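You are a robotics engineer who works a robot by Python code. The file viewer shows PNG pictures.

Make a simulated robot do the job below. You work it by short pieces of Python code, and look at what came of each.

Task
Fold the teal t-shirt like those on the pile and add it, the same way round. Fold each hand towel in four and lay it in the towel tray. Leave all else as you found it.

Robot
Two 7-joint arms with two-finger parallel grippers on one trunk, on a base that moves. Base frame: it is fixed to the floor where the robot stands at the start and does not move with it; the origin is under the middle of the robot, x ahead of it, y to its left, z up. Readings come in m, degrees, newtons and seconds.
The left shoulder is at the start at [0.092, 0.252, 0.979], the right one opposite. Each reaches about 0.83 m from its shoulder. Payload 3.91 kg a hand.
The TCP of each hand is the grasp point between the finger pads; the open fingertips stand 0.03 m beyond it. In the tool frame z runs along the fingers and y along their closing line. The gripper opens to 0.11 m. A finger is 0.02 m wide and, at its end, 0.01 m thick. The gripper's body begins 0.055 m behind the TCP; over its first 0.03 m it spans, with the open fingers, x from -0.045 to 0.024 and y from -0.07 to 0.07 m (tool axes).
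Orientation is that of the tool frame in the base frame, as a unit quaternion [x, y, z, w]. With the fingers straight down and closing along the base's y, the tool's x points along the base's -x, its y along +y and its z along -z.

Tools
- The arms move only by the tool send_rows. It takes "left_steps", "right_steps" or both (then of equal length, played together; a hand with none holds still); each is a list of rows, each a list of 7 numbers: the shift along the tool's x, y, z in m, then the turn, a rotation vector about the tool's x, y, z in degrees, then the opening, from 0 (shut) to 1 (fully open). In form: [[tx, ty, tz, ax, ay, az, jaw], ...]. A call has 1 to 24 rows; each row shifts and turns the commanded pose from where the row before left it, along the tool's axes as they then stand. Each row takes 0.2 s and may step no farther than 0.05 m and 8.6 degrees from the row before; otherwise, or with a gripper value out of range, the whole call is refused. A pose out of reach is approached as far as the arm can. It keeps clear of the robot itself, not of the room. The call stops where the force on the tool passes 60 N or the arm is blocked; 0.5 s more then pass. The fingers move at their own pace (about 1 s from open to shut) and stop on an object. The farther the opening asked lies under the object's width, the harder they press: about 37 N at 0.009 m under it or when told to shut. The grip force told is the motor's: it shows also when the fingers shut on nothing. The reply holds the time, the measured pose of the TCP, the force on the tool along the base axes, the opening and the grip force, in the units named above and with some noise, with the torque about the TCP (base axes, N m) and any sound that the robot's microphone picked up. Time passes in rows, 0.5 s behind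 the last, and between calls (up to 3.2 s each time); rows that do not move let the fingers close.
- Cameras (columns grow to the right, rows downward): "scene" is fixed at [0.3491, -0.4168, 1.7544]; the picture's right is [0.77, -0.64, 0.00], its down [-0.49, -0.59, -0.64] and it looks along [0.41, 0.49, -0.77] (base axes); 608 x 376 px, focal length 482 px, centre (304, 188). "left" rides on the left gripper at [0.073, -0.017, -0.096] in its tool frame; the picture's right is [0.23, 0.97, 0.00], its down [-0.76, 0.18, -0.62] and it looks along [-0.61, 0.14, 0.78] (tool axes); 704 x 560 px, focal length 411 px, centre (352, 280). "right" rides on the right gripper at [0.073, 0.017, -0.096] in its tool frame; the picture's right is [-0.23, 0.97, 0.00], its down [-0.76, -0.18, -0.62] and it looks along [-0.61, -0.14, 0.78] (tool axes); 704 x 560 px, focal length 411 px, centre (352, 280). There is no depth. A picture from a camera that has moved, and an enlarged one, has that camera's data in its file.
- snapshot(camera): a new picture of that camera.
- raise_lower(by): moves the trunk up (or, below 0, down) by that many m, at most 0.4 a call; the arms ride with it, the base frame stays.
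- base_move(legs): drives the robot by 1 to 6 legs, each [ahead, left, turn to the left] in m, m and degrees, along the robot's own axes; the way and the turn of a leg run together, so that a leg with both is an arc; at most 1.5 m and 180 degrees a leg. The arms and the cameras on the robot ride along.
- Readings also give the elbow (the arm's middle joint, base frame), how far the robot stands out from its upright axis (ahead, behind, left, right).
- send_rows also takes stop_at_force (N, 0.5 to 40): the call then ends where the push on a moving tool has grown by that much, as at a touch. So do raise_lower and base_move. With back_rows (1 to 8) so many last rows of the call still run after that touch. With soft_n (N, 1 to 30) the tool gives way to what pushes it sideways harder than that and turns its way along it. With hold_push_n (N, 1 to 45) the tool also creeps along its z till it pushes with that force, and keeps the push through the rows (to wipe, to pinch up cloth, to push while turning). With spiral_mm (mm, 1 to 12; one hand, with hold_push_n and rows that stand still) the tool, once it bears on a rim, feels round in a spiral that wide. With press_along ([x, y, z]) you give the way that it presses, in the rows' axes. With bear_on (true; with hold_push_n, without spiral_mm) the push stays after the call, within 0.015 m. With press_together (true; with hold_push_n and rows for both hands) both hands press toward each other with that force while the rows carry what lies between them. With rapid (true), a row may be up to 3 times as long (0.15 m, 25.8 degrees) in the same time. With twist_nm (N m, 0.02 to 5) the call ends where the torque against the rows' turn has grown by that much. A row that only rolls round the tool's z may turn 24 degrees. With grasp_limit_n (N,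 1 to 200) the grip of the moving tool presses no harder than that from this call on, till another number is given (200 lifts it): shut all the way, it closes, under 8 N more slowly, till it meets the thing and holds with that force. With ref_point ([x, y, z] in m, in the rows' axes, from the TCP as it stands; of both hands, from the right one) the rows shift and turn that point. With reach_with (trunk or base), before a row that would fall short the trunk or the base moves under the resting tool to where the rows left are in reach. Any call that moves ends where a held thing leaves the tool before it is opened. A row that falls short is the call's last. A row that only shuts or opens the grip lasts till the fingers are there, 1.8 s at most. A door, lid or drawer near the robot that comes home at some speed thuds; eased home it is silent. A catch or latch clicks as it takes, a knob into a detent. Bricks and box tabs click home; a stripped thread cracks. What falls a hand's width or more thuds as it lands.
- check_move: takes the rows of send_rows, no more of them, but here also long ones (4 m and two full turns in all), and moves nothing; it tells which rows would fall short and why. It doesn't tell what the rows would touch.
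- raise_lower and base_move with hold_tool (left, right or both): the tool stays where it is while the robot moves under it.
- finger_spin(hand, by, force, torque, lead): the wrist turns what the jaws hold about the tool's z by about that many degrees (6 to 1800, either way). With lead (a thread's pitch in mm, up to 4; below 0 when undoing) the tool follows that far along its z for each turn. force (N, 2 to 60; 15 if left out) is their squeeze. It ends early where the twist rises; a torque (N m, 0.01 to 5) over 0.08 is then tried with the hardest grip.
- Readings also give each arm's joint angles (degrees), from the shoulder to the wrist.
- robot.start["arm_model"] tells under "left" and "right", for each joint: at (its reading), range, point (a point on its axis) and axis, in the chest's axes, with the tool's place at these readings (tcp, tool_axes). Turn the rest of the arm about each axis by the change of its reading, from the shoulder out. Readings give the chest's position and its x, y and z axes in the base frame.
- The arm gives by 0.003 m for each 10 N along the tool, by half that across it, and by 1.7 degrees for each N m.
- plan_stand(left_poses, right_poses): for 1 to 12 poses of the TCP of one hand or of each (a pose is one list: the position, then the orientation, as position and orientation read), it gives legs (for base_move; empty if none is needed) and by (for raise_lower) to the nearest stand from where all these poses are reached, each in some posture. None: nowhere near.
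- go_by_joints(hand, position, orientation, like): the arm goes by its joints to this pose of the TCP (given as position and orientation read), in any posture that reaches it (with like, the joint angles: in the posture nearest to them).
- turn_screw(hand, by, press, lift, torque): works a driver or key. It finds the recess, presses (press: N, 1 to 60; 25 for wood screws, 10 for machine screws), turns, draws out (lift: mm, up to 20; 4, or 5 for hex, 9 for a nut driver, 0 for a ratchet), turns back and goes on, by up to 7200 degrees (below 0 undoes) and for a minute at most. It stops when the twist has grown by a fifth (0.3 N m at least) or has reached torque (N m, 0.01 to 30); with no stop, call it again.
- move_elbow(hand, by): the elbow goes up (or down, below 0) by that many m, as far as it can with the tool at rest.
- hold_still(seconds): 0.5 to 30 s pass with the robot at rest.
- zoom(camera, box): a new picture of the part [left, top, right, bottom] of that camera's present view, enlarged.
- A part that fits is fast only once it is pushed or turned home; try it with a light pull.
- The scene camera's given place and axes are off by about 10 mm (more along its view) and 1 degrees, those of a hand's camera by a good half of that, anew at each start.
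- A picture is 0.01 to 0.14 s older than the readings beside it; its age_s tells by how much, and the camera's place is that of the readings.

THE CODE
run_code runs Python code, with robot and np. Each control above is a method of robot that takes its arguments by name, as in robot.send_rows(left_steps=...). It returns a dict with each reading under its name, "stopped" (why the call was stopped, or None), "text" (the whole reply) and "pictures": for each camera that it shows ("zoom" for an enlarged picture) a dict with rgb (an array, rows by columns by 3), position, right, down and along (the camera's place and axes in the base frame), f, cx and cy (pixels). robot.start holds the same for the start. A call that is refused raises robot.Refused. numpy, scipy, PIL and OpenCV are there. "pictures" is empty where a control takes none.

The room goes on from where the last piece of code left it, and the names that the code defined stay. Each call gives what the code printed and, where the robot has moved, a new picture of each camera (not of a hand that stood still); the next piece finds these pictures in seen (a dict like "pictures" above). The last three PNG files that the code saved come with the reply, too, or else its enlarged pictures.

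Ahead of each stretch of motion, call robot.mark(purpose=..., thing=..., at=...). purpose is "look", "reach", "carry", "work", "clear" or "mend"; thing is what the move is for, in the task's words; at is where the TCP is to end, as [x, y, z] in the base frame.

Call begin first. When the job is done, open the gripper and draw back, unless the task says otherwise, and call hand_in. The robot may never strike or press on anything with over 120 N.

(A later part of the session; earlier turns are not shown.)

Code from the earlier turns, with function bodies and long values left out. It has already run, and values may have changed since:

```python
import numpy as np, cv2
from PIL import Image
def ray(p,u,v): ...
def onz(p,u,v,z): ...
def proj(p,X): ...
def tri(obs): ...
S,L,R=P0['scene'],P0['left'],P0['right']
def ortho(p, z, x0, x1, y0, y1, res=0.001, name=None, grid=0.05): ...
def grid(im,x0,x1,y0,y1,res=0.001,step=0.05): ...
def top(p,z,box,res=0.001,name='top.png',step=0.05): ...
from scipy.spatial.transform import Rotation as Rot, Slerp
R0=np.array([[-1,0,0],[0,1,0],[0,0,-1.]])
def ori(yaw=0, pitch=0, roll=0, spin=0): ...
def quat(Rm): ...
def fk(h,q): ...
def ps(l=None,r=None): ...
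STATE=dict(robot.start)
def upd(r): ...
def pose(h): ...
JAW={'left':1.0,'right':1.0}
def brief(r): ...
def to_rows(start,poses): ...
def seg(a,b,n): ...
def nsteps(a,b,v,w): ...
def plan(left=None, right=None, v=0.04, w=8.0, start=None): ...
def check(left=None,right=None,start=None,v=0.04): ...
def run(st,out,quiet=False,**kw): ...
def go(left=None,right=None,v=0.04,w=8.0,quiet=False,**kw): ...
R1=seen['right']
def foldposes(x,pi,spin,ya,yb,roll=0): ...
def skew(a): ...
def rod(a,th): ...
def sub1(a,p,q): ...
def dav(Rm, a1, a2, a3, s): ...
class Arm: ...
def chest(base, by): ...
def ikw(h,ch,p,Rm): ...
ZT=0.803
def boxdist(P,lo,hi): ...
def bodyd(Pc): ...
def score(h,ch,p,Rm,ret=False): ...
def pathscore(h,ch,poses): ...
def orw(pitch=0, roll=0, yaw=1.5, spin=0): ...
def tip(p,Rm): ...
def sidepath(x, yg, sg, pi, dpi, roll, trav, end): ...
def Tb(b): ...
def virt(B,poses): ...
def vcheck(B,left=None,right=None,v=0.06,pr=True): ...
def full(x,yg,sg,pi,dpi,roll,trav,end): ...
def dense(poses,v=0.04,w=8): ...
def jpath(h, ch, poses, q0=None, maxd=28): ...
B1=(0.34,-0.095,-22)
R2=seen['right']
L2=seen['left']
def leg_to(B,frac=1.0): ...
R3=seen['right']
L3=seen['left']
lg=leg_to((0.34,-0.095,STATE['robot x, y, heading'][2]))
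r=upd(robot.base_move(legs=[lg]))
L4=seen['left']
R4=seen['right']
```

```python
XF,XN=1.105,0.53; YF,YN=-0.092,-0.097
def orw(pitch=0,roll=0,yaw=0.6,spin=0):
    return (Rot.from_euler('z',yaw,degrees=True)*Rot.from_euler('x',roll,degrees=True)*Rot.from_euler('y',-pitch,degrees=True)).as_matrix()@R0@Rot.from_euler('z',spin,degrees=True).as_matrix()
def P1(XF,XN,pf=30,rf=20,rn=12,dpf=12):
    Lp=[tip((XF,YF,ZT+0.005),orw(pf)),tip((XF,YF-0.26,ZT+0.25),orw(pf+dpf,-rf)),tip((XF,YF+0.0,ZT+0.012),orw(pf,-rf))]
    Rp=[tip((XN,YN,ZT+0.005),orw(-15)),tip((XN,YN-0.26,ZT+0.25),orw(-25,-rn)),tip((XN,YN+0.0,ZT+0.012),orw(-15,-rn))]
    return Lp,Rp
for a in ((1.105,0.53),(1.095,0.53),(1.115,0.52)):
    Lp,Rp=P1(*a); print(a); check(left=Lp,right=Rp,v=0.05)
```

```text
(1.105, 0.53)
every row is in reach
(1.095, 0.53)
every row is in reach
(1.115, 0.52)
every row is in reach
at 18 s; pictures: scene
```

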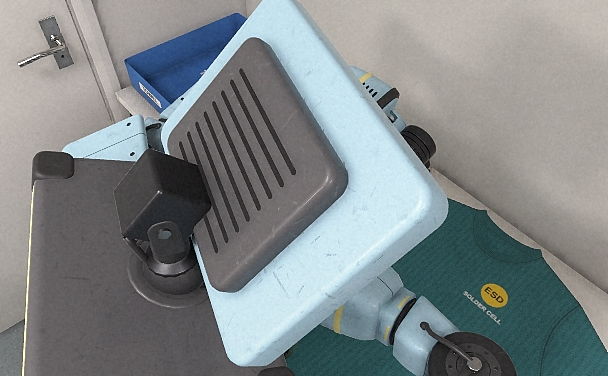

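```python
for a in ((1.125,0.51),(1.135,0.505),(1.115,0.51,22),(1.125,0.51,25),(1.115,0.51,15,20,12,25),(1.125,0.51,20,20,12,25),(1.125,0.51,20,20,20,25)):
    Lp,Rp=P1(*a); print(a); check(left=Lp,right=Rp,v=0.05)
```

```text
(1.125, 0.51)
left hand would fall short: row 13 (row 13: the arm is stretched; short by 0.013 m and 1.0 degrees; another posture of the arm reaches the last pose; with reach_with the robot looks for a place from which the rows are in reach)
(1.135, 0.505)
left hand would fall short: row 13 (row 13: the arm is stretched; short by 0.04 m and 3.0 degrees; another posture of the arm reaches the last pose; with reach_with the robot looks for a place from which the rows are in reach)
(1.115, 0.51, 22)
left hand would fall short: row 13 (row 13: the arm is stretched; short by 0.041 m and 3.0 degrees; another posture of the arm reaches the last pose; with reach_with the robot looks for a place from which the rows are in reach)
(1.125, 0.51, 25)
left hand would fall short: row 13 (row 13: the arm is stretched; short by 0.043 m and 3.0 degrees; another posture of the arm reaches the last pose; with reach_with the robot looks for a place from which the rows are in reach)
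(1.115, 0.51, 15, 20, 12, 25)
every row is in reach
(1.125, 0.51, 20, 20, 12, 25)
every row is in reach
(1.125, 0.51, 20, 20, 20, 25)
right hand would fall short: row 19 (row 19: the arm would meet the robot's body; short by 0.011 m and 0.0 degrees; another posture of the arm reaches the last pose; with reach_with the robot looks for a place from which the rows are in reach)
at 18 s; pictures: scene
```

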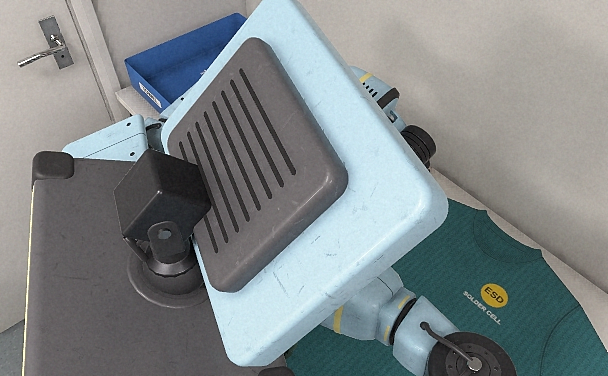

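```python
XF,XN=1.12,0.515
robot.mark(purpose='reach',thing='teal t-shirt',at=[XF,YF,ZT+0.03])
a=tip((XF,YF,ZT+0.022),orw(25)); b=tip((XN,YN,ZT+0.018),orw(-15))
r=go(left=[(*a,0.45)],right=[(*b,0.45)])
def down(h,d,f=3.0,step=0.005,quiet=False):
    p,Rm=pose(h); return go(**{h:[(p+[0,0,-d],Rm,None)]},v=step,stop_at_force=f,quiet=quiet)
def tipz(h):
    p,Rm=pose(h); t=p+0.03*Rm[:,2]; return t, t[2]-0.01*abs(Rm[2,0])
r=down('right',0.035); print(tipz('right'))
r=down('left',0.04); print(tipz('left'))
```

```text
t=19.2 stopped=None base=[0.3401, -0.0944, -21.9]
 left: p=[1.1082, -0.0921, 0.8525] q=[-0.007, 0.977, 0.004, 0.215] F=[0.0, -0.3, -0.4] open=0.0499 grip=0.0 j=[107.0, 22.7, -113.5, 50.2, -100.4, 53.0, -119.4] elb=[0.8151, 0.098, 1.1369]
 right: p=[0.5233, -0.0967, 0.8496] q=[-0.005, 0.992, -0.003, -0.13] F=[0.0, -0.3, 0.0] open=0.0495 grip=0.1 j=[103.3, -9.5, -111.3, 113.7, 88.5, -72.8, 100.3] elb=[0.6209, -0.389, 1.116]
t=20.8 stopped=stopped in row 6 (right hand): the force on the tool changed by as much as was asked; the commanded pose now lies on the row's line, as far along as the tool got base=[0.3401, -0.0944, -21.9]
 left: p=[1.1079, -0.0924, 0.8522] q=[-0.007, 0.976, 0.004, 0.216] F=[0.0, -0.3, -0.1] open=0.0499 grip=0.1 j=[107.2, 22.8, -113.6, 50.5, -100.6, 52.9, -119.0] elb=[0.8149, 0.099, 1.137]
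 right: p=[0.5228, -0.0972, 0.835] q=[-0.004, 0.992, -0.002, -0.13] F=[0.4, -0.6, 1.7] open=0.0493 grip=0.0 j=[102.4, -9.9, -113.4, 112.6, 87.3, -71.3, 99.9] elb=[0.6201, -0.3871, 1.1099]
(array([ 0.5151, -0.0974,  0.806 ]), np.float64(0.8034364185641328))
t=22.5 stopped=stopped in row 6 (left hand): the force on the tool changed by as much as was asked; the commanded pose now lies on the row's line, as far along as the tool got base=[0.3401, -0.0944, -21.9]
 left: p=[1.1081, -0.0919, 0.8348] q=[-0.007, 0.976, 0.004, 0.216] F=[-0.2, -0.4, 0.9] open=0.0499 grip=0.2 j=[105.1, 21.7, -113.5, 47.9, -100.8, 51.4, -119.6] elb=[0.813, 0.0929, 1.125]
 right: p=[0.5227, -0.0971, 0.8353] q=[-0.004, 0.992, -0.002, -0.13] F=[0.2, -0.3, 0.8] open=0.0495 grip=0.1 j=[102.5, -9.9, -113.3, 112.6, 87.4, -71.3, 100.0] elb=[0.6201, -0.3871, 1.1099]
(array([ 1.1208, -0.0916,  0.8076]), np.float64(0.8033824434577508))
at 22 s; pictures: scene, right, left
```

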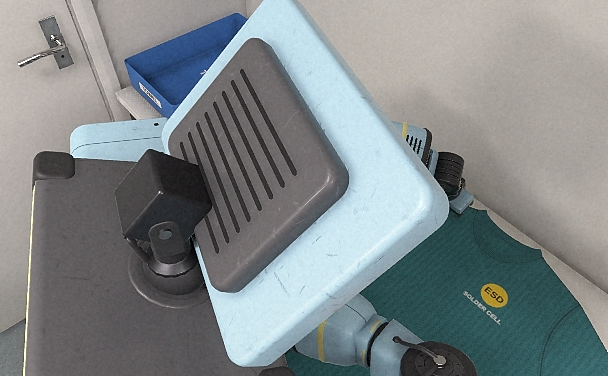

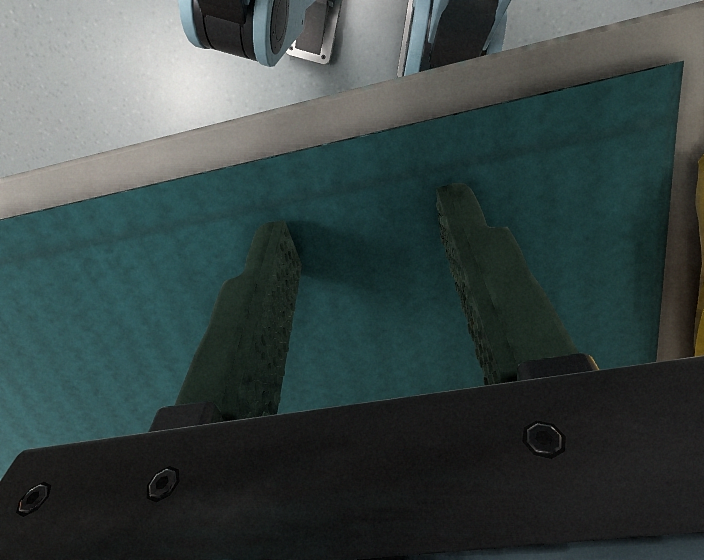

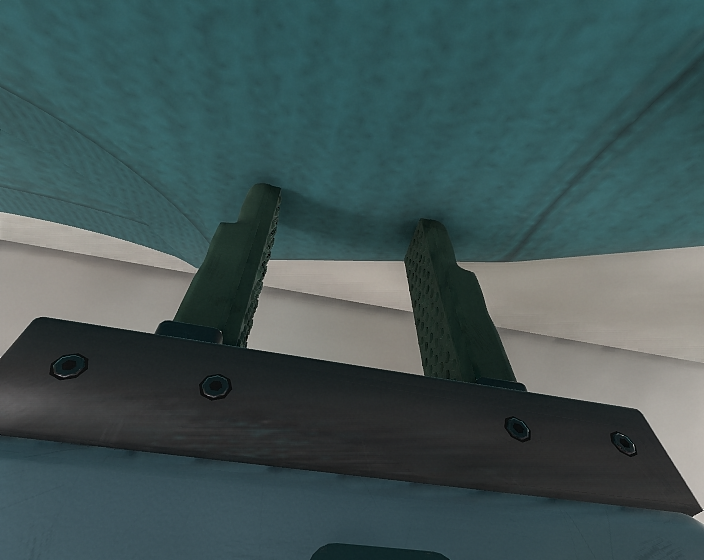

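```python
def pinch(hands,f=7,n=9,pre=3,**kw):
    rows={}
    for h in hands:
        j0=JAW[h]; js=[j0]*pre+list(np.linspace(j0,0,n+1)[1:])+[0,0]
        rows[h+'_steps']=[[0,0,0,0,0,0,float(j)] for j in js]
    r=upd(robot.send_rows(**rows,hold_push_n=f,**kw))
    for h in hands: JAW[h]=0.0
    brief(r); return r
r=pinch(['left','right']); print(r['text'][-600:])
```

```text
t=42.2 stopped=None base=[0.3401, -0.0944, -21.9]
 left: p=[1.1098, -0.0929, 0.8342] q=[-0.01, 0.976, 0.004, 0.216] F=[-1.1, 1.0, 7.3] open=0.007 grip=4.6 j=[104.6, 21.0, -113.0, 46.4, -100.4, 51.4, -120.5] elb=[0.812, 0.089, 1.123]
 right: p=[0.5222, -0.0962, 0.8341] q=[-0.005, 0.992, -0.002, -0.127] F=[0.4, -0.9, 7.5] open=0.0033 grip=37.2 j=[102.1, -10.0, -113.4, 112.5, 86.9, -71.6, 100.1] elb=[0.6199, -0.3859, 1.1089]
 [0.95, 0.0, 7.11]
right_ft_torque: [0.01, 0.0, -0.03]
right_opening: 0.0033
right_grasp_force: 37.2
right_joint angles: [102.1, -10.0, -113.4, 112.5, 86.9, -71.6, 100.1]
right_elbow: [0.6199, -0.3859, 1.1089]
left joints allow a turn about the tool's z of: [50.0, -300.0]
right joints allow a turn about the tool's z of: [70.0, -270.0]
trunk travel left (down, up): [-0.438, 0.077]
robot x, y, heading: [0.3401, -0.0944, -21.9]
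stands out: [0.74, 0.28, 0.42, 0.32]
chest position: [0.3718, -0.1058, 1.1856]
chest axes: [[0.8575, -0.346, -0.3809], [0.3743, 0.9273, 0.0003], [0.3531, -0.1428, 0.9246]]
at 42 s; pictures: scene, right, left
```

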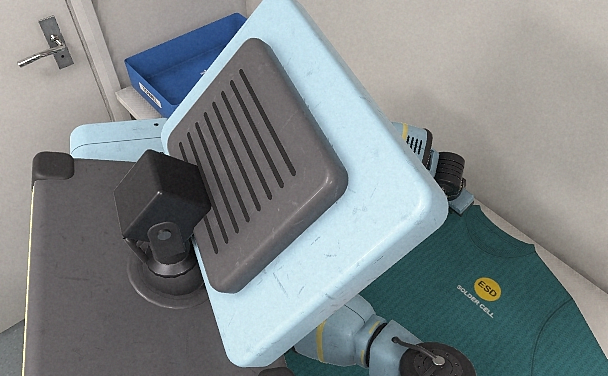

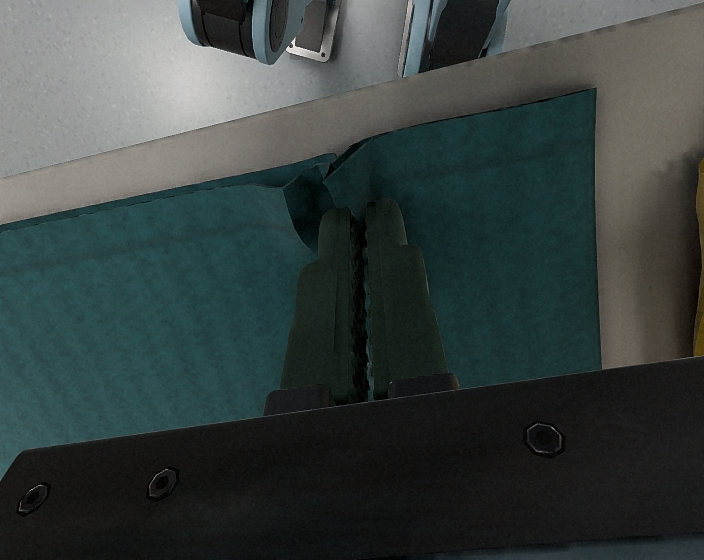

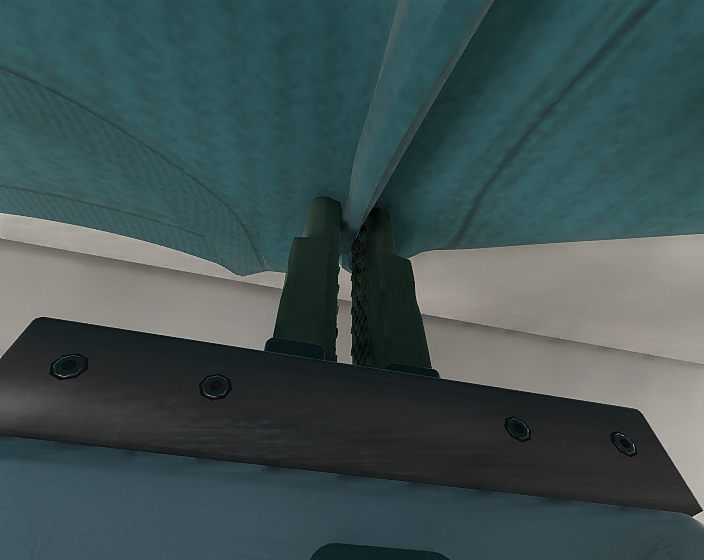

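```python
z=robot.zoom(camera='right', box=[250,110,450,270]); a=z['pictures']['zoom']['rgb']
def bright(a,g=0.6): return (255*(a/255.)**g).astype(np.uint8)
Image.fromarray(bright(a)).save('z1.png')
z=robot.zoom(camera='left', box=[260,130,460,290]); Image.fromarray(bright(z['pictures']['zoom']['rgb'])).save('z2.png')
r=upd(robot.hold_still(seconds=0.5)); brief(r)
```

```text
t=42.8 stopped=None base=[0.3401, -0.0944, -21.9]
 left: p=[1.1098, -0.0929, 0.8342] q=[-0.01, 0.976, 0.004, 0.216] F=[-1.2, 0.9, 7.3] open=0.007 grip=5.2 j=[104.6, 21.0, -113.0, 46.4, -100.4, 51.4, -120.5] elb=[0.812, 0.089, 1.123]
 right: p=[0.5222, -0.0962, 0.8341] q=[-0.005, 0.992, -0.002, -0.127] F=[0.5, -0.8, 7.5] open=0.0033 grip=37.0 j=[102.1, -10.0, -113.4, 112.5, 86.9, -71.6, 100.1] elb=[0.6199, -0.3859, 1.1089]
at 43 s; pictures: scene, z1.png, z2.png
```

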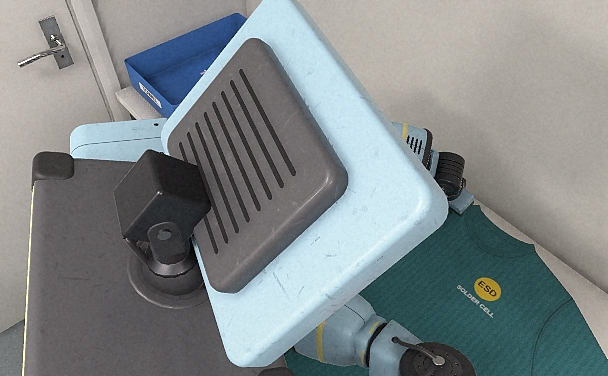

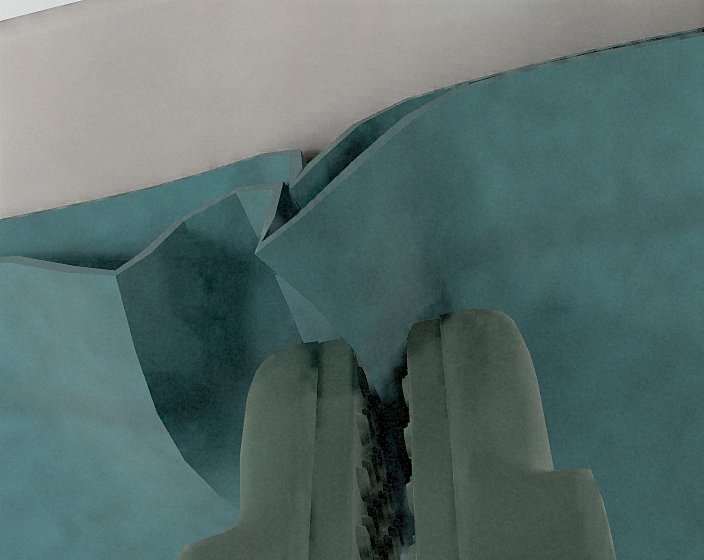

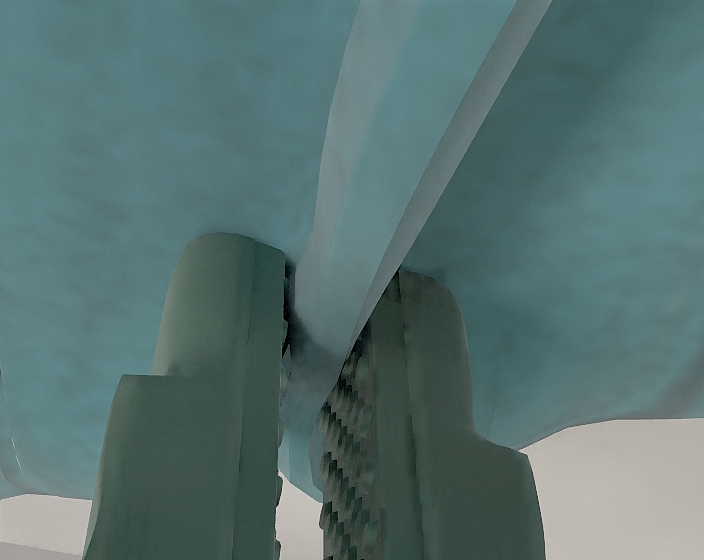

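```python
r=upd(robot.send_rows(left_steps=[[0,0,0,0,0,0,0.0]]*2)); brief(r); print(r['text'][-500:])
```

```text
t=43.2 stopped=None base=[0.3401, -0.0944, -21.9]
 left: p=[1.1098, -0.0929, 0.8342] q=[-0.01, 0.976, 0.004, 0.216] F=[-1.1, 1.0, 7.4] open=0.007 grip=5.1 j=[104.6, 21.0, -113.0, 46.4, -100.4, 51.4, -120.5] elb=[0.812, 0.089, 1.123]
 right: p=[0.5222, -0.0962, 0.8341] q=[-0.005, 0.992, -0.002, -0.127] F=[0.5, -0.6, 7.5] open=0.0033 grip=37.0 j=[102.1, -10.0, -113.4, 112.5, 86.9, -71.6, 100.1] elb=[0.6199, -0.3859, 1.1089]
0.03, 0.01, -0.02]
right_opening: 0.0033
right_grasp_force: 37.0
right_joint angles: [102.1, -10.0, -113.4, 112.5, 86.9, -71.6, 100.1]
right_elbow: [0.6199, -0.3859, 1.1089]
left joints allow a turn about the tool's z of: [50.0, -300.0]
trunk travel left (down, up): [-0.438, 0.077]
robot x, y, heading: [0.3401, -0.0944, -21.9]
stands out: [0.74, 0.28, 0.42, 0.32]
chest position: [0.3718, -0.1058, 1.1856]
chest axes: [[0.8575, -0.346, -0.3809], [0.3743, 0.9273, 0.0003], [0.3531, -0.1428, 0.9246]]
at 43 s; pictures: scene
```

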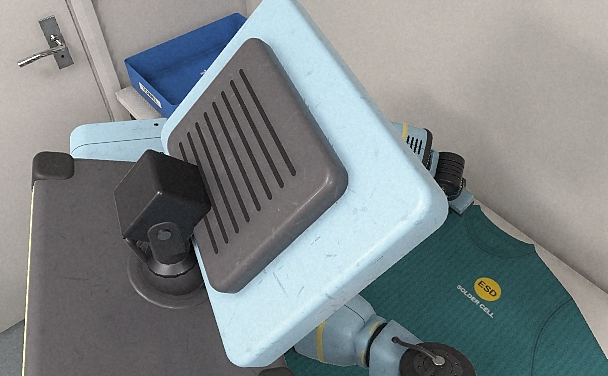

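```python
r=upd(robot.send_rows(left_steps=[[0,0,0,0,0,0,0.11],[0,0,0,0,0,0,0.0],[0,0,0,0,0,0,0.0]])); brief(r)
```

```text
t=50.1 stopped=None base=[0.3401, -0.0944, -21.9]
 left: p=[1.11, -0.0935, 0.835] q=[-0.008, 0.977, 0.004, 0.215] F=[-0.3, -0.4, 1.7] open=0.0051 grip=9.7 j=[104.7, 21.0, -113.0, 46.4, -100.3, 51.6, -120.7] elb=[0.812, 0.089, 1.123]
 right: p=[0.5223, -0.0963, 0.8341] q=[-0.005, 0.992, -0.002, -0.128] F=[-0.3, -0.6, 7.8] open=0.0033 grip=36.9 j=[102.1, -10.0, -113.3, 112.5, 86.9, -71.6, 100.1] elb=[0.6199, -0.3859, 1.1089]
at 50 s; pictures: scene
```

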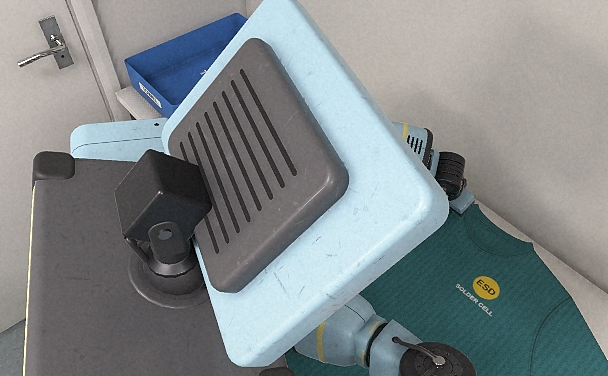

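```python
print(r['text'][:900])
r=upd(robot.hold_still(seconds=1.0)); brief(r)
z=robot.zoom(camera='left', box=[260,130,460,290]); Image.fromarray(bright(z['pictures']['zoom']['rgb'])).save('z2.png')
```

```text
time_s: 50.1
left_position: [1.11, -0.0935, 0.835]
left_orientation: [-0.008, 0.977, 0.004, 0.215]
left_ft_force: [-0.3, -0.4, 1.7]
left_mean force: [-0.37, -0.2, 1.54]
left_ft_torque: [0.03, -0.01, 0.0]
left_opening: 0.0051
left_grasp_force: 9.7
left_joint angles: [104.7, 21.0, -113.0, 46.4, -100.3, 51.6, -120.7]
left_elbow: [0.812, 0.089, 1.123]
right_position: [0.5223, -0.0963, 0.8341]
right_orientation: [-0.005, 0.992, -0.002, -0.128]
right_ft_force: [-0.3, -0.6, 7.8]
right_mean force: [-0.22, -0.64, 7.66]
right_ft_torque: [-0.01, 0.0, -0.02]
right_opening: 0.0033
right_grasp_force: 36.9
right_joint angles: [102.1, -10.0, -113.3, 112.5, 86.9, -71.6, 100.1]
right_elbow: [0.6199, -0.3859, 1.1089]
left joints allow a turn about the tool's z of: [50.0, -300.0]
trunk travel left (down, up): [-0.437, 0.077]
robot x, y, heading: [0.3401, -0.0944, -21.9]
stands out: [0.74, 0.28, 0.42, 0.32]

t=51.1 stopped=None base=[0.3401, -0.0944, -21.9]
 left: p=[1.11, -0.0935, 0.835] q=[-0.008, 0.977, 0.004, 0.215] F=[-0.4, -0.3, 1.8] open=0.0051 grip=10.3 j=[104.7, 21.0, -113.0, 46.4, -100.3, 51.6, -120.7] elb=[0.812, 0.089, 1.123]
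 right: p=[0.5223, -0.0963, 0.8341] q=[-0.005, 0.992, -0.002, -0.128] F=[-0.2, -0.7, 7.6] open=0.0033 grip=37.0 j=[102.1, -10.0, -113.3, 112.5, 86.9, -71.6, 100.1] elb=[0.6199, -0.3859, 1.1089]
at 51 s; pictures: scene, z2.png
```

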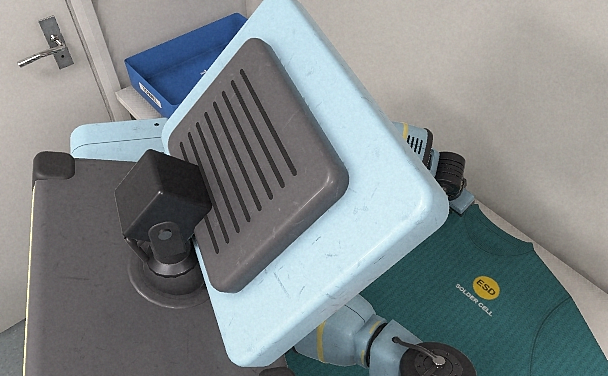

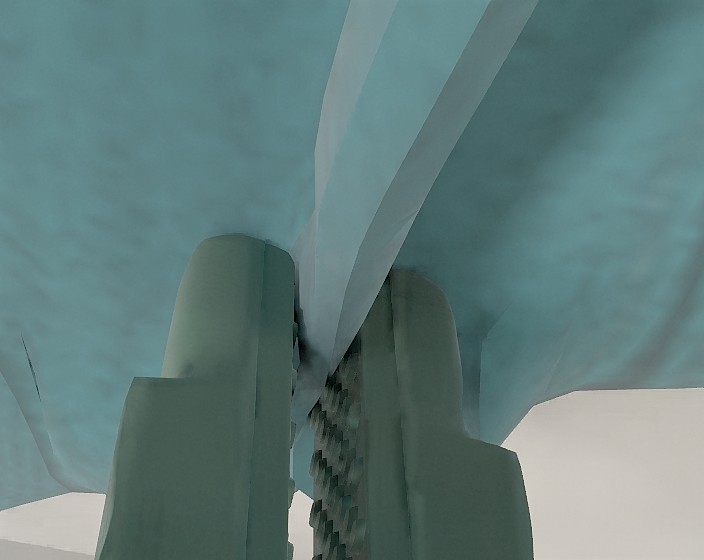

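```python
r=upd(robot.send_rows(left_steps=[[0,0,0,0,0,0,0.0]]*2,grasp_limit_n=35)); brief(r); print(r['text'][-400:])
```

```text
t=51.6 stopped=None base=[0.3401, -0.0944, -21.9]
 left: p=[1.11, -0.0935, 0.835] q=[-0.008, 0.977, 0.004, 0.215] F=[-0.4, -0.4, 1.7] open=0.0051 grip=10.0 j=[104.7, 21.0, -113.0, 46.4, -100.3, 51.6, -120.7] elb=[0.812, 0.089, 1.123]
 right: p=[0.5223, -0.0963, 0.8341] q=[-0.005, 0.992, -0.002, -0.128] F=[-0.1, -0.7, 7.7] open=0.0033 grip=37.2 j=[102.1, -10.0, -113.3, 112.5, 86.9, -71.6, 100.1] elb=[0.6199, -0.3859, 1.1089]
 -113.3, 112.5, 86.9, -71.6, 100.1]
right_elbow: [0.6199, -0.3859, 1.1089]
left joints allow a turn about the tool's z of: [50.0, -300.0]
trunk travel left (down, up): [-0.437, 0.077]
robot x, y, heading: [0.3401, -0.0944, -21.9]
stands out: [0.74, 0.28, 0.42, 0.32]
chest position: [0.3723, -0.106, 1.1857]
chest axes: [[0.8572, -0.346, -0.3814], [0.3743, 0.9273, 0.0002], [0.3536, -0.1429, 0.9244]]
at 52 s; pictures: scene
```

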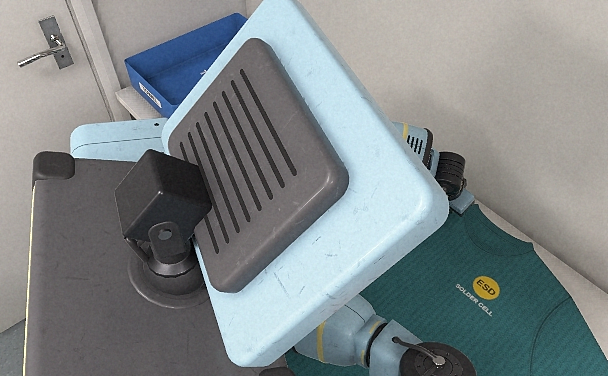

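```python
ZT=0.803
topL=tip((XF+0.003,YF-0.26,ZT+0.25),orw(45,-20)); topR=tip((XN-0.002,YN-0.26,ZT+0.25),orw(-25,-12))
def lerp(a,b,t):
    rv=Rot.from_matrix(a[1].T@b[1]).as_rotvec(); return (a[0]+(b[0]-a[0])*t, a[1]@Rot.from_rotvec(rv*t).as_matrix())
check(left=[topL],right=[topR])
robot.mark(purpose='work',thing='teal t-shirt',at=[float(x) for x in topL[0]])
mL=tip((XF+0.001,YF-0.06,ZT+0.09),orw(31,-6)); mR=tip((XN,YN-0.06,ZT+0.09),orw(-18,-4))
r=go(left=[mL],right=[mR],v=0.02)
```

```text
every row is in reach
t=53.3 stopped=None base=[0.3401, -0.0944, -21.9]
 left: p=[1.1049, -0.1484, 0.9142] q=[-0.018, 0.962, -0.051, 0.268] F=[-0.6, 0.1, -0.2] open=0.0051 grip=9.4 j=[112.6, 22.2, -112.2, 57.9, -106.3, 52.0, -108.3] elb=[0.817, 0.0941, 1.1679]
 right: p=[0.5241, -0.1555, 0.9195] q=[0.0, 0.987, -0.034, -0.157] F=[0.7, -0.2, -0.3] open=0.0033 grip=37.5 j=[110.9, -0.1, -103.9, 122.5, 100.0, -79.9, 98.2] elb=[0.6149, -0.4429, 1.1621]
at 53 s; pictures: scene, right, left
```

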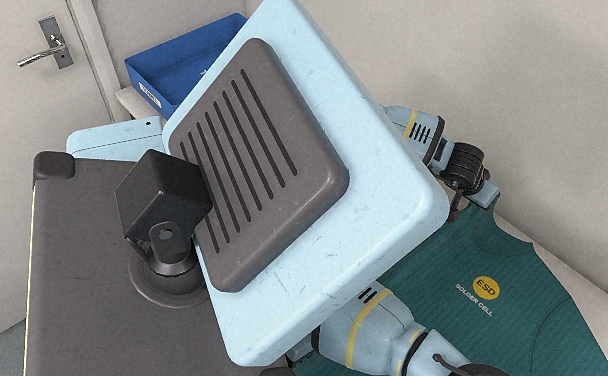

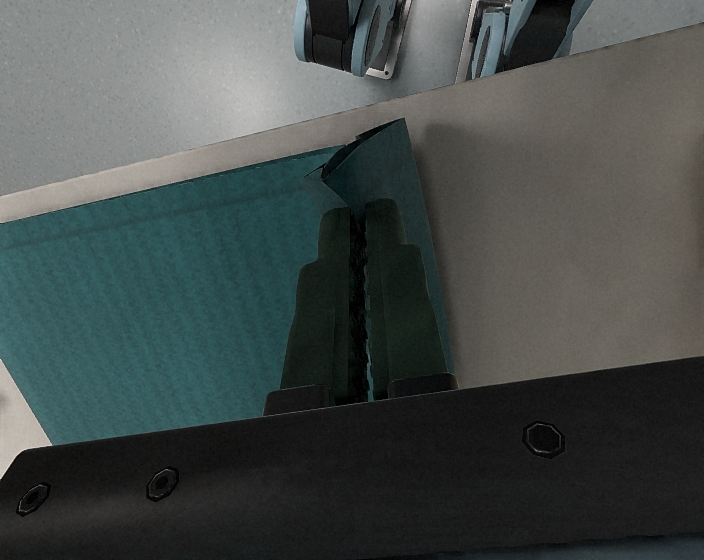

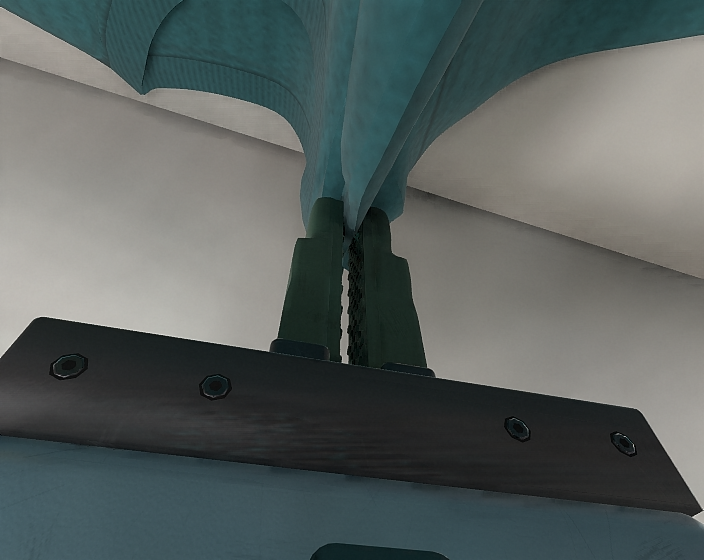

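```python
r=go(left=[topL],right=[topR],v=0.022)
z=robot.zoom(camera='right', box=[150,20,550,380]); Image.fromarray(bright(z['pictures']['zoom']['rgb'])).save('z1.png')
```

```text
t=59.8 stopped=None base=[0.3401, -0.0943, -21.9]
 left: p=[1.1015, -0.3448, 1.0718] q=[-0.07, 0.909, -0.158, 0.379] F=[-1.4, 0.0, -0.5] open=0.0048 grip=9.3 j=[117.0, -9.6, -104.1, 20.5, -106.8, 50.5, -107.6] elb=[0.7519, -0.0781, 1.1951]
 right: p=[0.5264, -0.3509, 1.0801] q=[0.018, 0.971, -0.106, -0.215] F=[1.2, 0.1, -0.9] open=0.0033 grip=37.0 j=[130.9, 34.0, -94.1, 131.1, 126.8, -103.0, 77.5] elb=[0.494, -0.6001, 1.2681]
at 60 s; pictures: scene, right, left, z1.png
```

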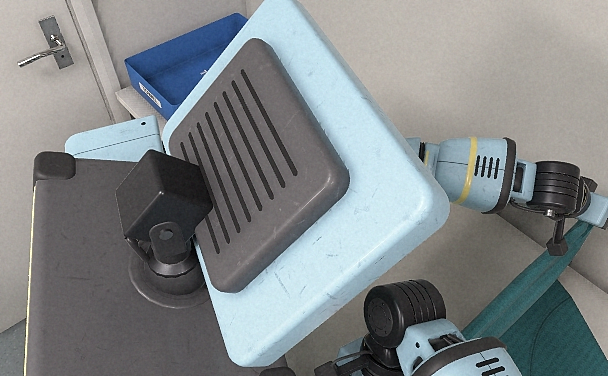

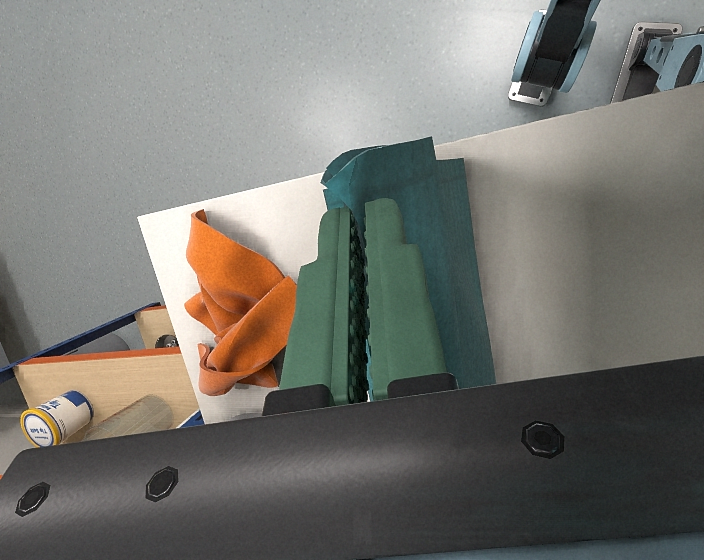

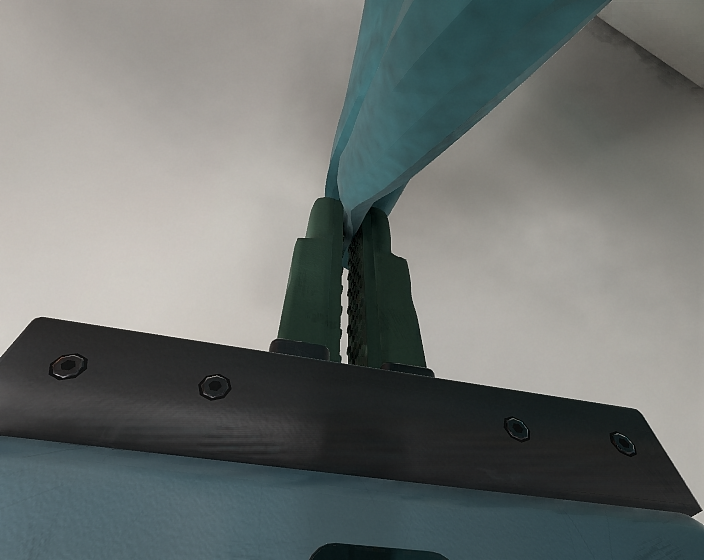

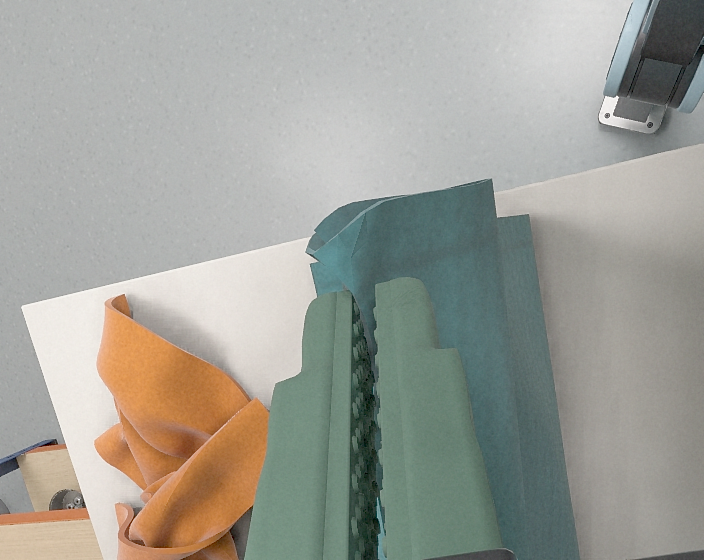

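```python
a1=tip((XF+0.003,YF-0.255,ZT+0.225),orw(45,-20)); b1=tip((XN-0.002,YN-0.255,ZT+0.225),orw(-25,-12))
a2=tip((XF+0.002,YF+0.012,ZT+0.018),orw(27,-20)); b2=tip((XN-0.002,YN+0.012,ZT+0.016),orw(-15,-10))
c=check(left=[a1,a2],right=[b1,b2])
if 'every row' in c['text']:
    robot.mark(purpose='work',thing='teal t-shirt',at=[float(x) for x in a2[0]])
    r=go(left=[a1,a2],right=[b1,b2],v=0.017)
```

```text
every row is in reach
t=66.2 stopped=None base=[0.3401, -0.0944, -21.9]
 left: p=[1.1072, -0.0707, 0.847] q=[-0.047, 0.957, -0.167, 0.233] F=[-0.5, -0.5, 0.3] open=0.0048 grip=9.5 j=[104.9, 36.0, -110.1, 62.6, -99.2, 34.1, -115.8] elb=[0.8101, 0.1761, 1.1309]
 right: p=[0.5203, -0.0788, 0.8483] q=[0.007, 0.988, -0.086, -0.132] F=[0.5, -0.4, -0.2] open=0.0033 grip=36.6 j=[99.5, -17.0, -110.0, 106.1, 90.7, -84.3, 103.3] elb=[0.6202, -0.343, 1.0991]
at 66 s; pictures: scene, right, left
```

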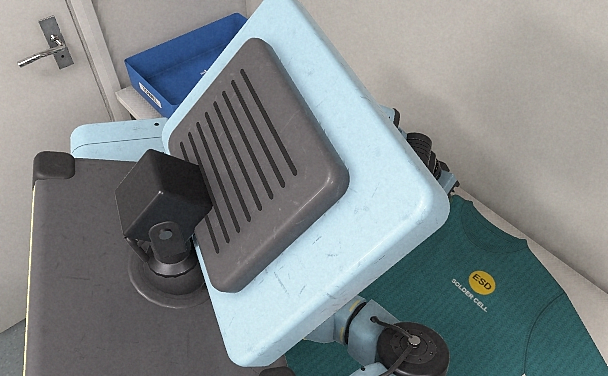

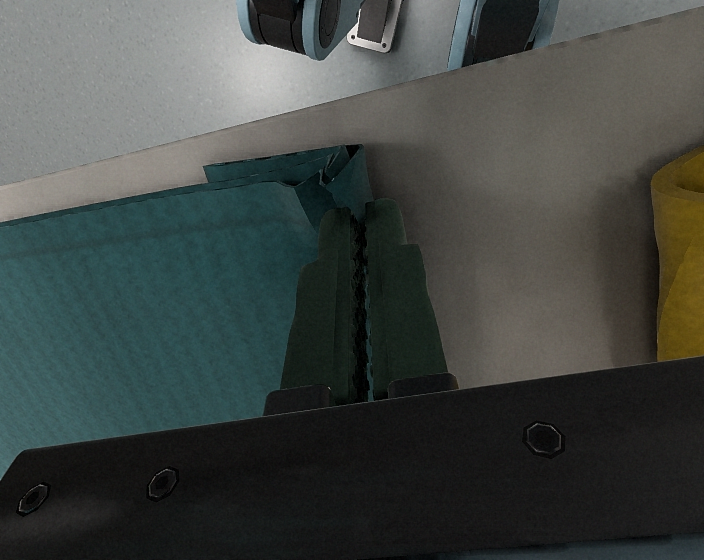

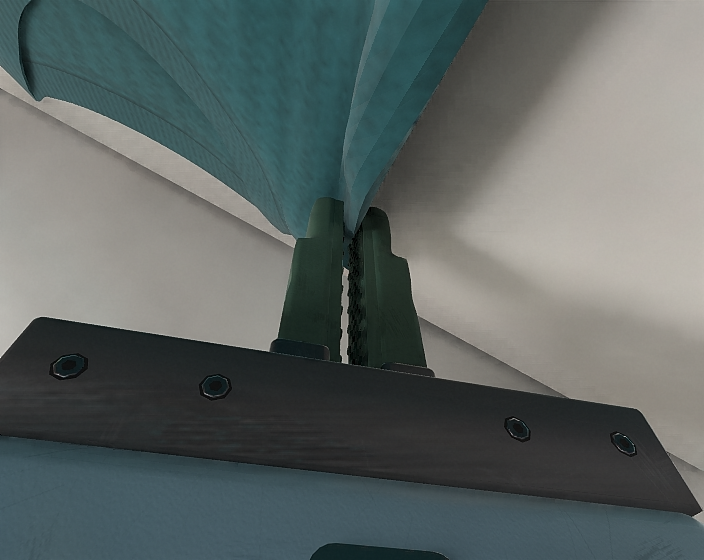

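```python
print(onz(seen['right'],205,166,ZT))
robot.mark(purpose='clear',thing='teal t-shirt',at=[1.0,-0.07,0.98])
pl,Rl=pose('left'); pr,Rr=pose('right')
r=go(left=[(pl,Rl,0.27)],right=[(pr,Rr,0.27)],quiet=True)
upL=tip((0.95,-0.1,ZT+0.17),orw(12)); upR=tip((0.53,-0.12,ZT+0.15),orw(-12))
r=go(left=[(pl+[-0.005,0.018,0.035],Rl,0.3),(*upL,0.45)],right=[(pr+[0.002,0.012,0.035],Rr,0.3),(*upR,0.45)],v=[0.015,0.04])
```

```text
[ 0.4855 -0.1447  0.803 ]
t=68.0 stopped=None base=[0.3401, -0.0944, -21.9]
 left: p=[1.102, -0.0528, 0.8826] q=[-0.048, 0.957, -0.167, 0.233] F=[0.1, 0.2, 0.2] open=0.033 grip=0.0 j=[109.3, 41.1, -110.1, 69.7, -99.9, 37.3, -114.6] elb=[0.807, 0.203, 1.1521]
 right: p=[0.5219, -0.071, 0.8714] q=[0.007, 0.988, -0.085, -0.132] F=[0.1, -0.1, -0.2] open=0.0323 grip=0.0 j=[98.6, -17.2, -105.3, 106.5, 91.2, -89.2, 104.2] elb=[0.6198, -0.3409, 1.096]
at 68 s; pictures: scene, right, left
```

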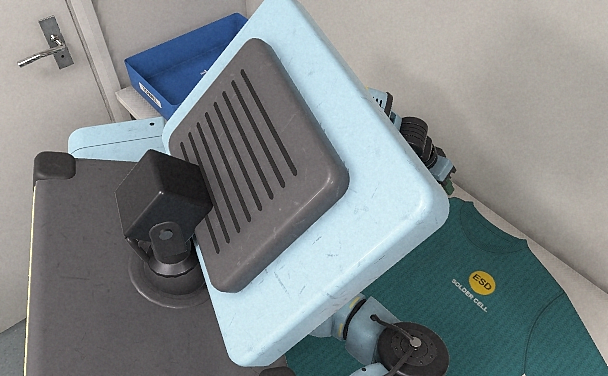

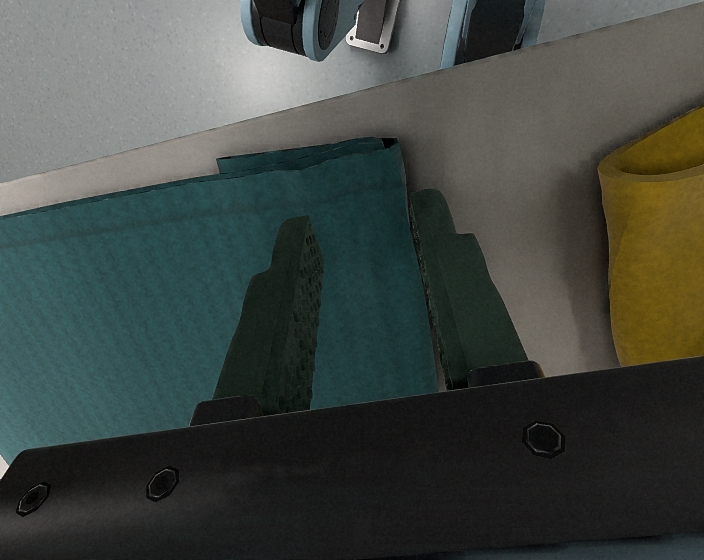

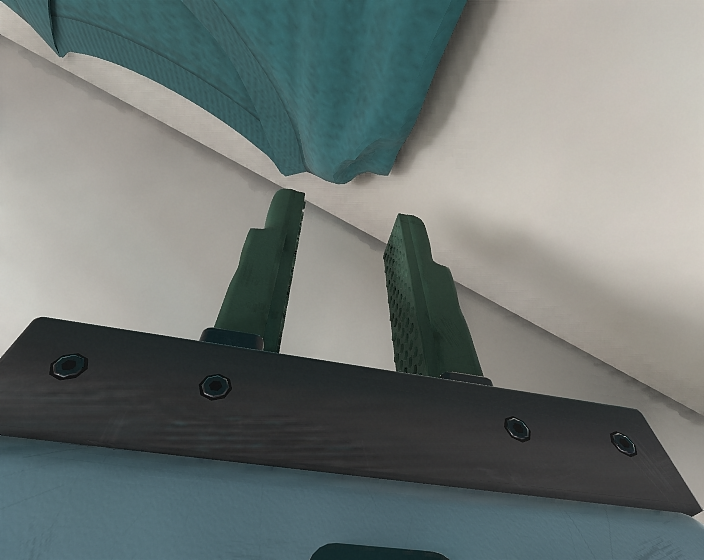

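```python
print(r['text'])
L5=seen['left']; R5=seen['right']
_=top(L5,ZT,(1.0,1.25,-0.35,0.05),0.0005,'t1.png')
_=top(R5,ZT,(0.44,0.7,-0.35,0.05),0.0005,'t2.png')
```

```text
time_s: 68.0
left_position: [1.102, -0.0528, 0.8826]
left_orientation: [-0.048, 0.957, -0.167, 0.233]
left_ft_force: [0.1, 0.2, 0.2]
left_ft_torque: [0.01, -0.01, -0.01]
left_opening: 0.033
left_grasp_force: 0.0
left_joint angles: [109.3, 41.1, -110.1, 69.7, -99.9, 37.3, -114.6]
left_elbow: [0.807, 0.203, 1.1521]
right_position: [0.5219, -0.071, 0.8714]
right_orientation: [0.007, 0.988, -0.085, -0.132]
right_ft_force: [0.1, -0.1, -0.2]
right_ft_torque: [0.0, 0.02, -0.01]
right_opening: 0.0323
right_grasp_force: 0.0
right_joint angles: [98.6, -17.2, -105.3, 106.5, 91.2, -89.2, 104.2]
right_elbow: [0.6198, -0.3409, 1.096]
right hand out of reach, approached as far as the arm can: row 3 (row 3: the arm would meet the robot's body; short by 0.013 m and 0.0 degrees)
left joints allow a turn about the tool's z of: [50.0, -290.0]
right joints allow a turn about the tool's z of: [0.0, -270.0]
trunk travel left (down, up): [-0.437, 0.077]
robot x, y, heading: [0.3401, -0.0944, -21.9]
stands out: [0.72, 0.28, 0.52, 0.32]
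chest position: [0.3728, -0.106, 1.185]
chest axes: [[0.8567, -0.3459, -0.3827], [0.3743, 0.9273, -0.0001], [0.3549, -0.1432, 0.9239]]
at 68 s; pictures: t1.png, t2.png
```

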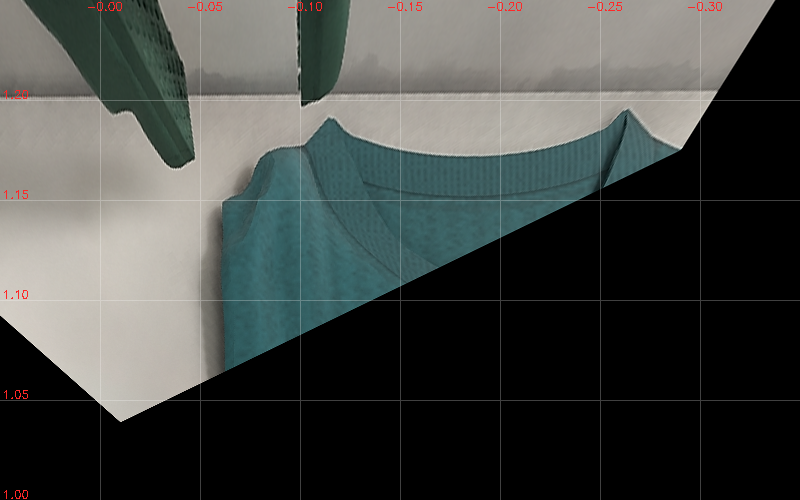

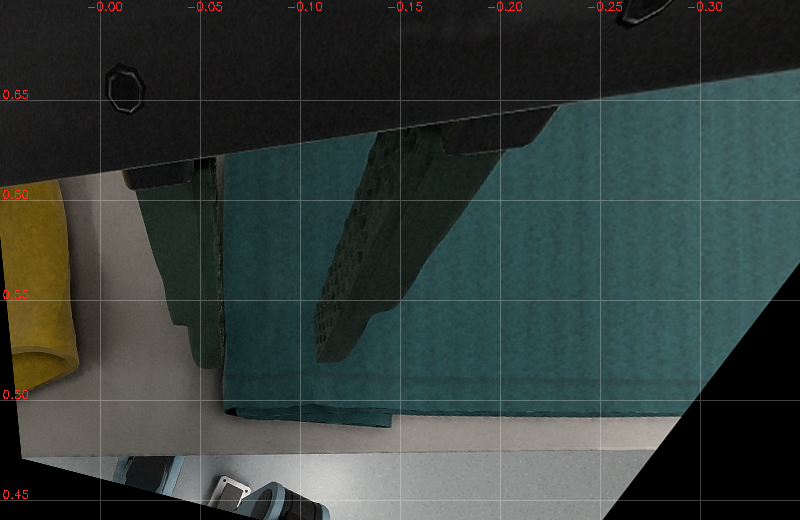

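```python
def vplane(p,u,v):
    o,d=ray(p,u,v); n=np.array([-d[1],d[0]]); n/=np.linalg.norm(n); return n,n@o[:2]
for a,b in (((R1,221,205),(R2,40,302)),((R1,208,190),(R2,40,291)),((R1,190,183),(R2,40,280))):
    n1,c1=vplane(*a); n2,c2=vplane(*b); print(np.linalg.solve(np.array([n1,n2]),[c1,c2]))
Image.fromarray(R1['rgb'][150:450,0:350]).resize((1050,900),Image.LANCZOS).save('z1.png')
YG=-0.342
def P2(XF=1.12,XN=0.515,rf=15,rn=10):
    F=[tip((XF,YG,ZT+0.005),orw(25)),tip((XF,YG+0.023,ZT+0.005),orw(25)),tip((XF,-0.078,ZT+0.21),orw(42,rf)),tip((XF,YG+0.023,ZT+0.018),orw(27,rf))]
    N=[tip((XN,YG,ZT+0.005),orw(-15)),tip((XN,YG+0.023,ZT+0.005),orw(-15)),tip((XN,-0.078,ZT+0.20),orw(-23,rn)),tip((XN,YG+0.023,ZT+0.016),orw(-15,rn))]
    return F,N
F,N=P2()
for B in ((0.34,-0.335,22),(0.34,-0.32,22),(0.34,-0.30,22),(0.33,-0.32,25),(0.32,-0.33,28)):
    ch=chest(B,0.2); a=jpath('right',ch,dense(F)); b=jpath('left',ch,dense(N))
    print(B,round(a[0],3),round(b[0],3),a[2][:,1].min() if a[2] is not None else None)
```

```text
[ 0.7564 -0.6637]
[ 0.7317 -0.6684]
[ 0.7106 -0.6779]
(0.34, -0.335, 22) -1 0.033 None
(0.34, -0.32, 22) -0.001 0.028 -0.571722393014071
(0.34, -0.3, 22) 0.011 0.021 -0.5689880490380466
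(0.33, -0.32, 25) 0.004 0.032 -0.5720656849944439
(0.32, -0.33, 28) 0.004 0.031 -0.5731761295075672
at 68 s; pictures: z1.png
```

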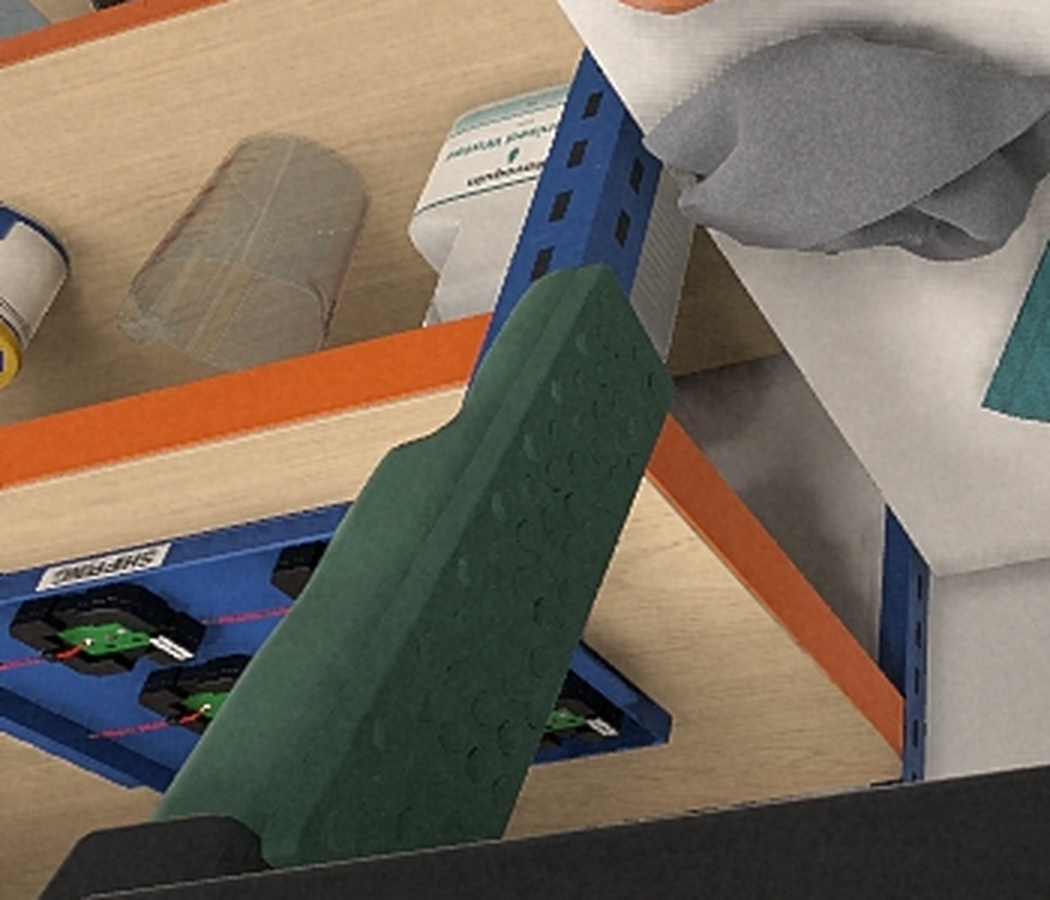

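```python
B2=(0.34,-0.30,23)
preF=tip((0.93,-0.33,ZT+0.15),orw(15)); preN=tip((0.53,-0.33,ZT+0.13),orw(-15))
vF=virt(B2,[preF])[0]; vN=virt(B2,[preN])[0]; print(vF[0],vN[0])
pl,Rl=pose('left'); pr,Rr=pose('right')
w1L=(np.array([0.95,-0.06,0.99]),orw(10,0,-10)); w1R=(np.array([0.62,-0.26,0.96]),orw(-5,0,-15))
check(left=[w1L,vN],right=[w1R,vF])
st,out=plan(left=[w1L,vN]+virt(B2,[N[0],N[2],N[3]]),right=[w1R,vF]+virt(B2,[F[0],F[2],F[3]]),v=0.085,w=22)
print(len(out['left']))
r=robot.check_move(**{h+'_steps':to_rows(st[h],out[h][:24]) for h in out}); print(r['text'])
```

```text
[ 0.7313 -0.5267  0.982 ] [ 0.4591 -0.2552  0.962 ]
left hand would fall short: row 20 (row 20: the arm would meet the robot's body; short by 0.038 m and 3.0 degrees; no clear posture reaches the last pose from here; it does with the base -0.141 m ahead and -0.141 to the left and the trunk moved by -0.15; with reach_with the robot looks for a place from which the rows are in reach)
21
left hand would fall short: row 10, 11, 12, 13 (row 10: the arm would meet the robot's body; short by 0.04 m and 3.0 degrees; no clear posture reaches the last pose from here; it does with the base -0.2 m ahead and 0.0 to the left and the trunk moved by -0.3; with reach_with the robot looks for a place from which the rows are in reach)
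at 68 s; pictures: scene
```

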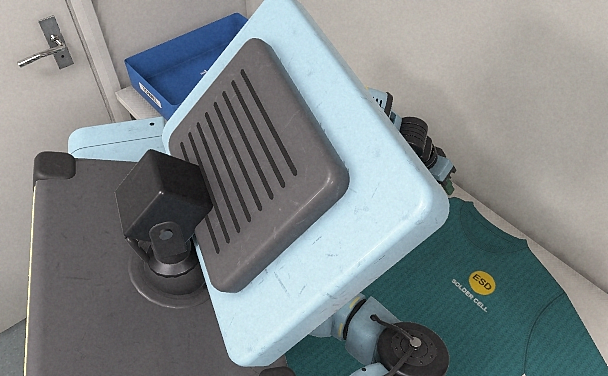

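```python
def trystand(B,F,N,preF,preN):
    vF=virt(B,[preF])[0]; vN=virt(B,[preN])[0]
    st,out=plan(left=[w1L,vN]+virt(B,[N[0],N[2],N[3]]),right=[w1R,vF]+virt(B,[F[0],F[2],F[3]]),v=0.08,w=22)
    n=len(out['left'])
    r=robot.check_move(**{h+'_steps':to_rows(st[h],out[h][:24]) for h in out}); return n,r['text'][:150]
preN=tip((0.545,-0.325,ZT+0.11),orw(-15))
for B in ((0.33,-0.32,25),(0.32,-0.32,25),(0.31,-0.31,26),(0.33,-0.33,25),(0.32,-0.33,28),(0.31,-0.33,30),(0.33,-0.31,22),(0.34,-0.33,24),(0.32,-0.31,24)):
    print(B,trystand(B,F,N,preF,preN))
```

```text
(0.33, -0.32, 25) (22, 'every row is in reach')
(0.32, -0.32, 25) (22, 'every row is in reach')
(0.31, -0.31, 26) (22, 'every row is in reach')
(0.33, -0.33, 25) (22, 'every row is in reach')
(0.32, -0.33, 28) (22, 'every row is in reach')
(0.31, -0.33, 30) (22, 'every row is in reach')
(0.33, -0.31, 22) (22, 'every row is in reach')
(0.34, -0.33, 24) (22, 'every row is in reach')
(0.32, -0.31, 24) (22, 'every row is in reach')
at 68 s; pictures: scene
```

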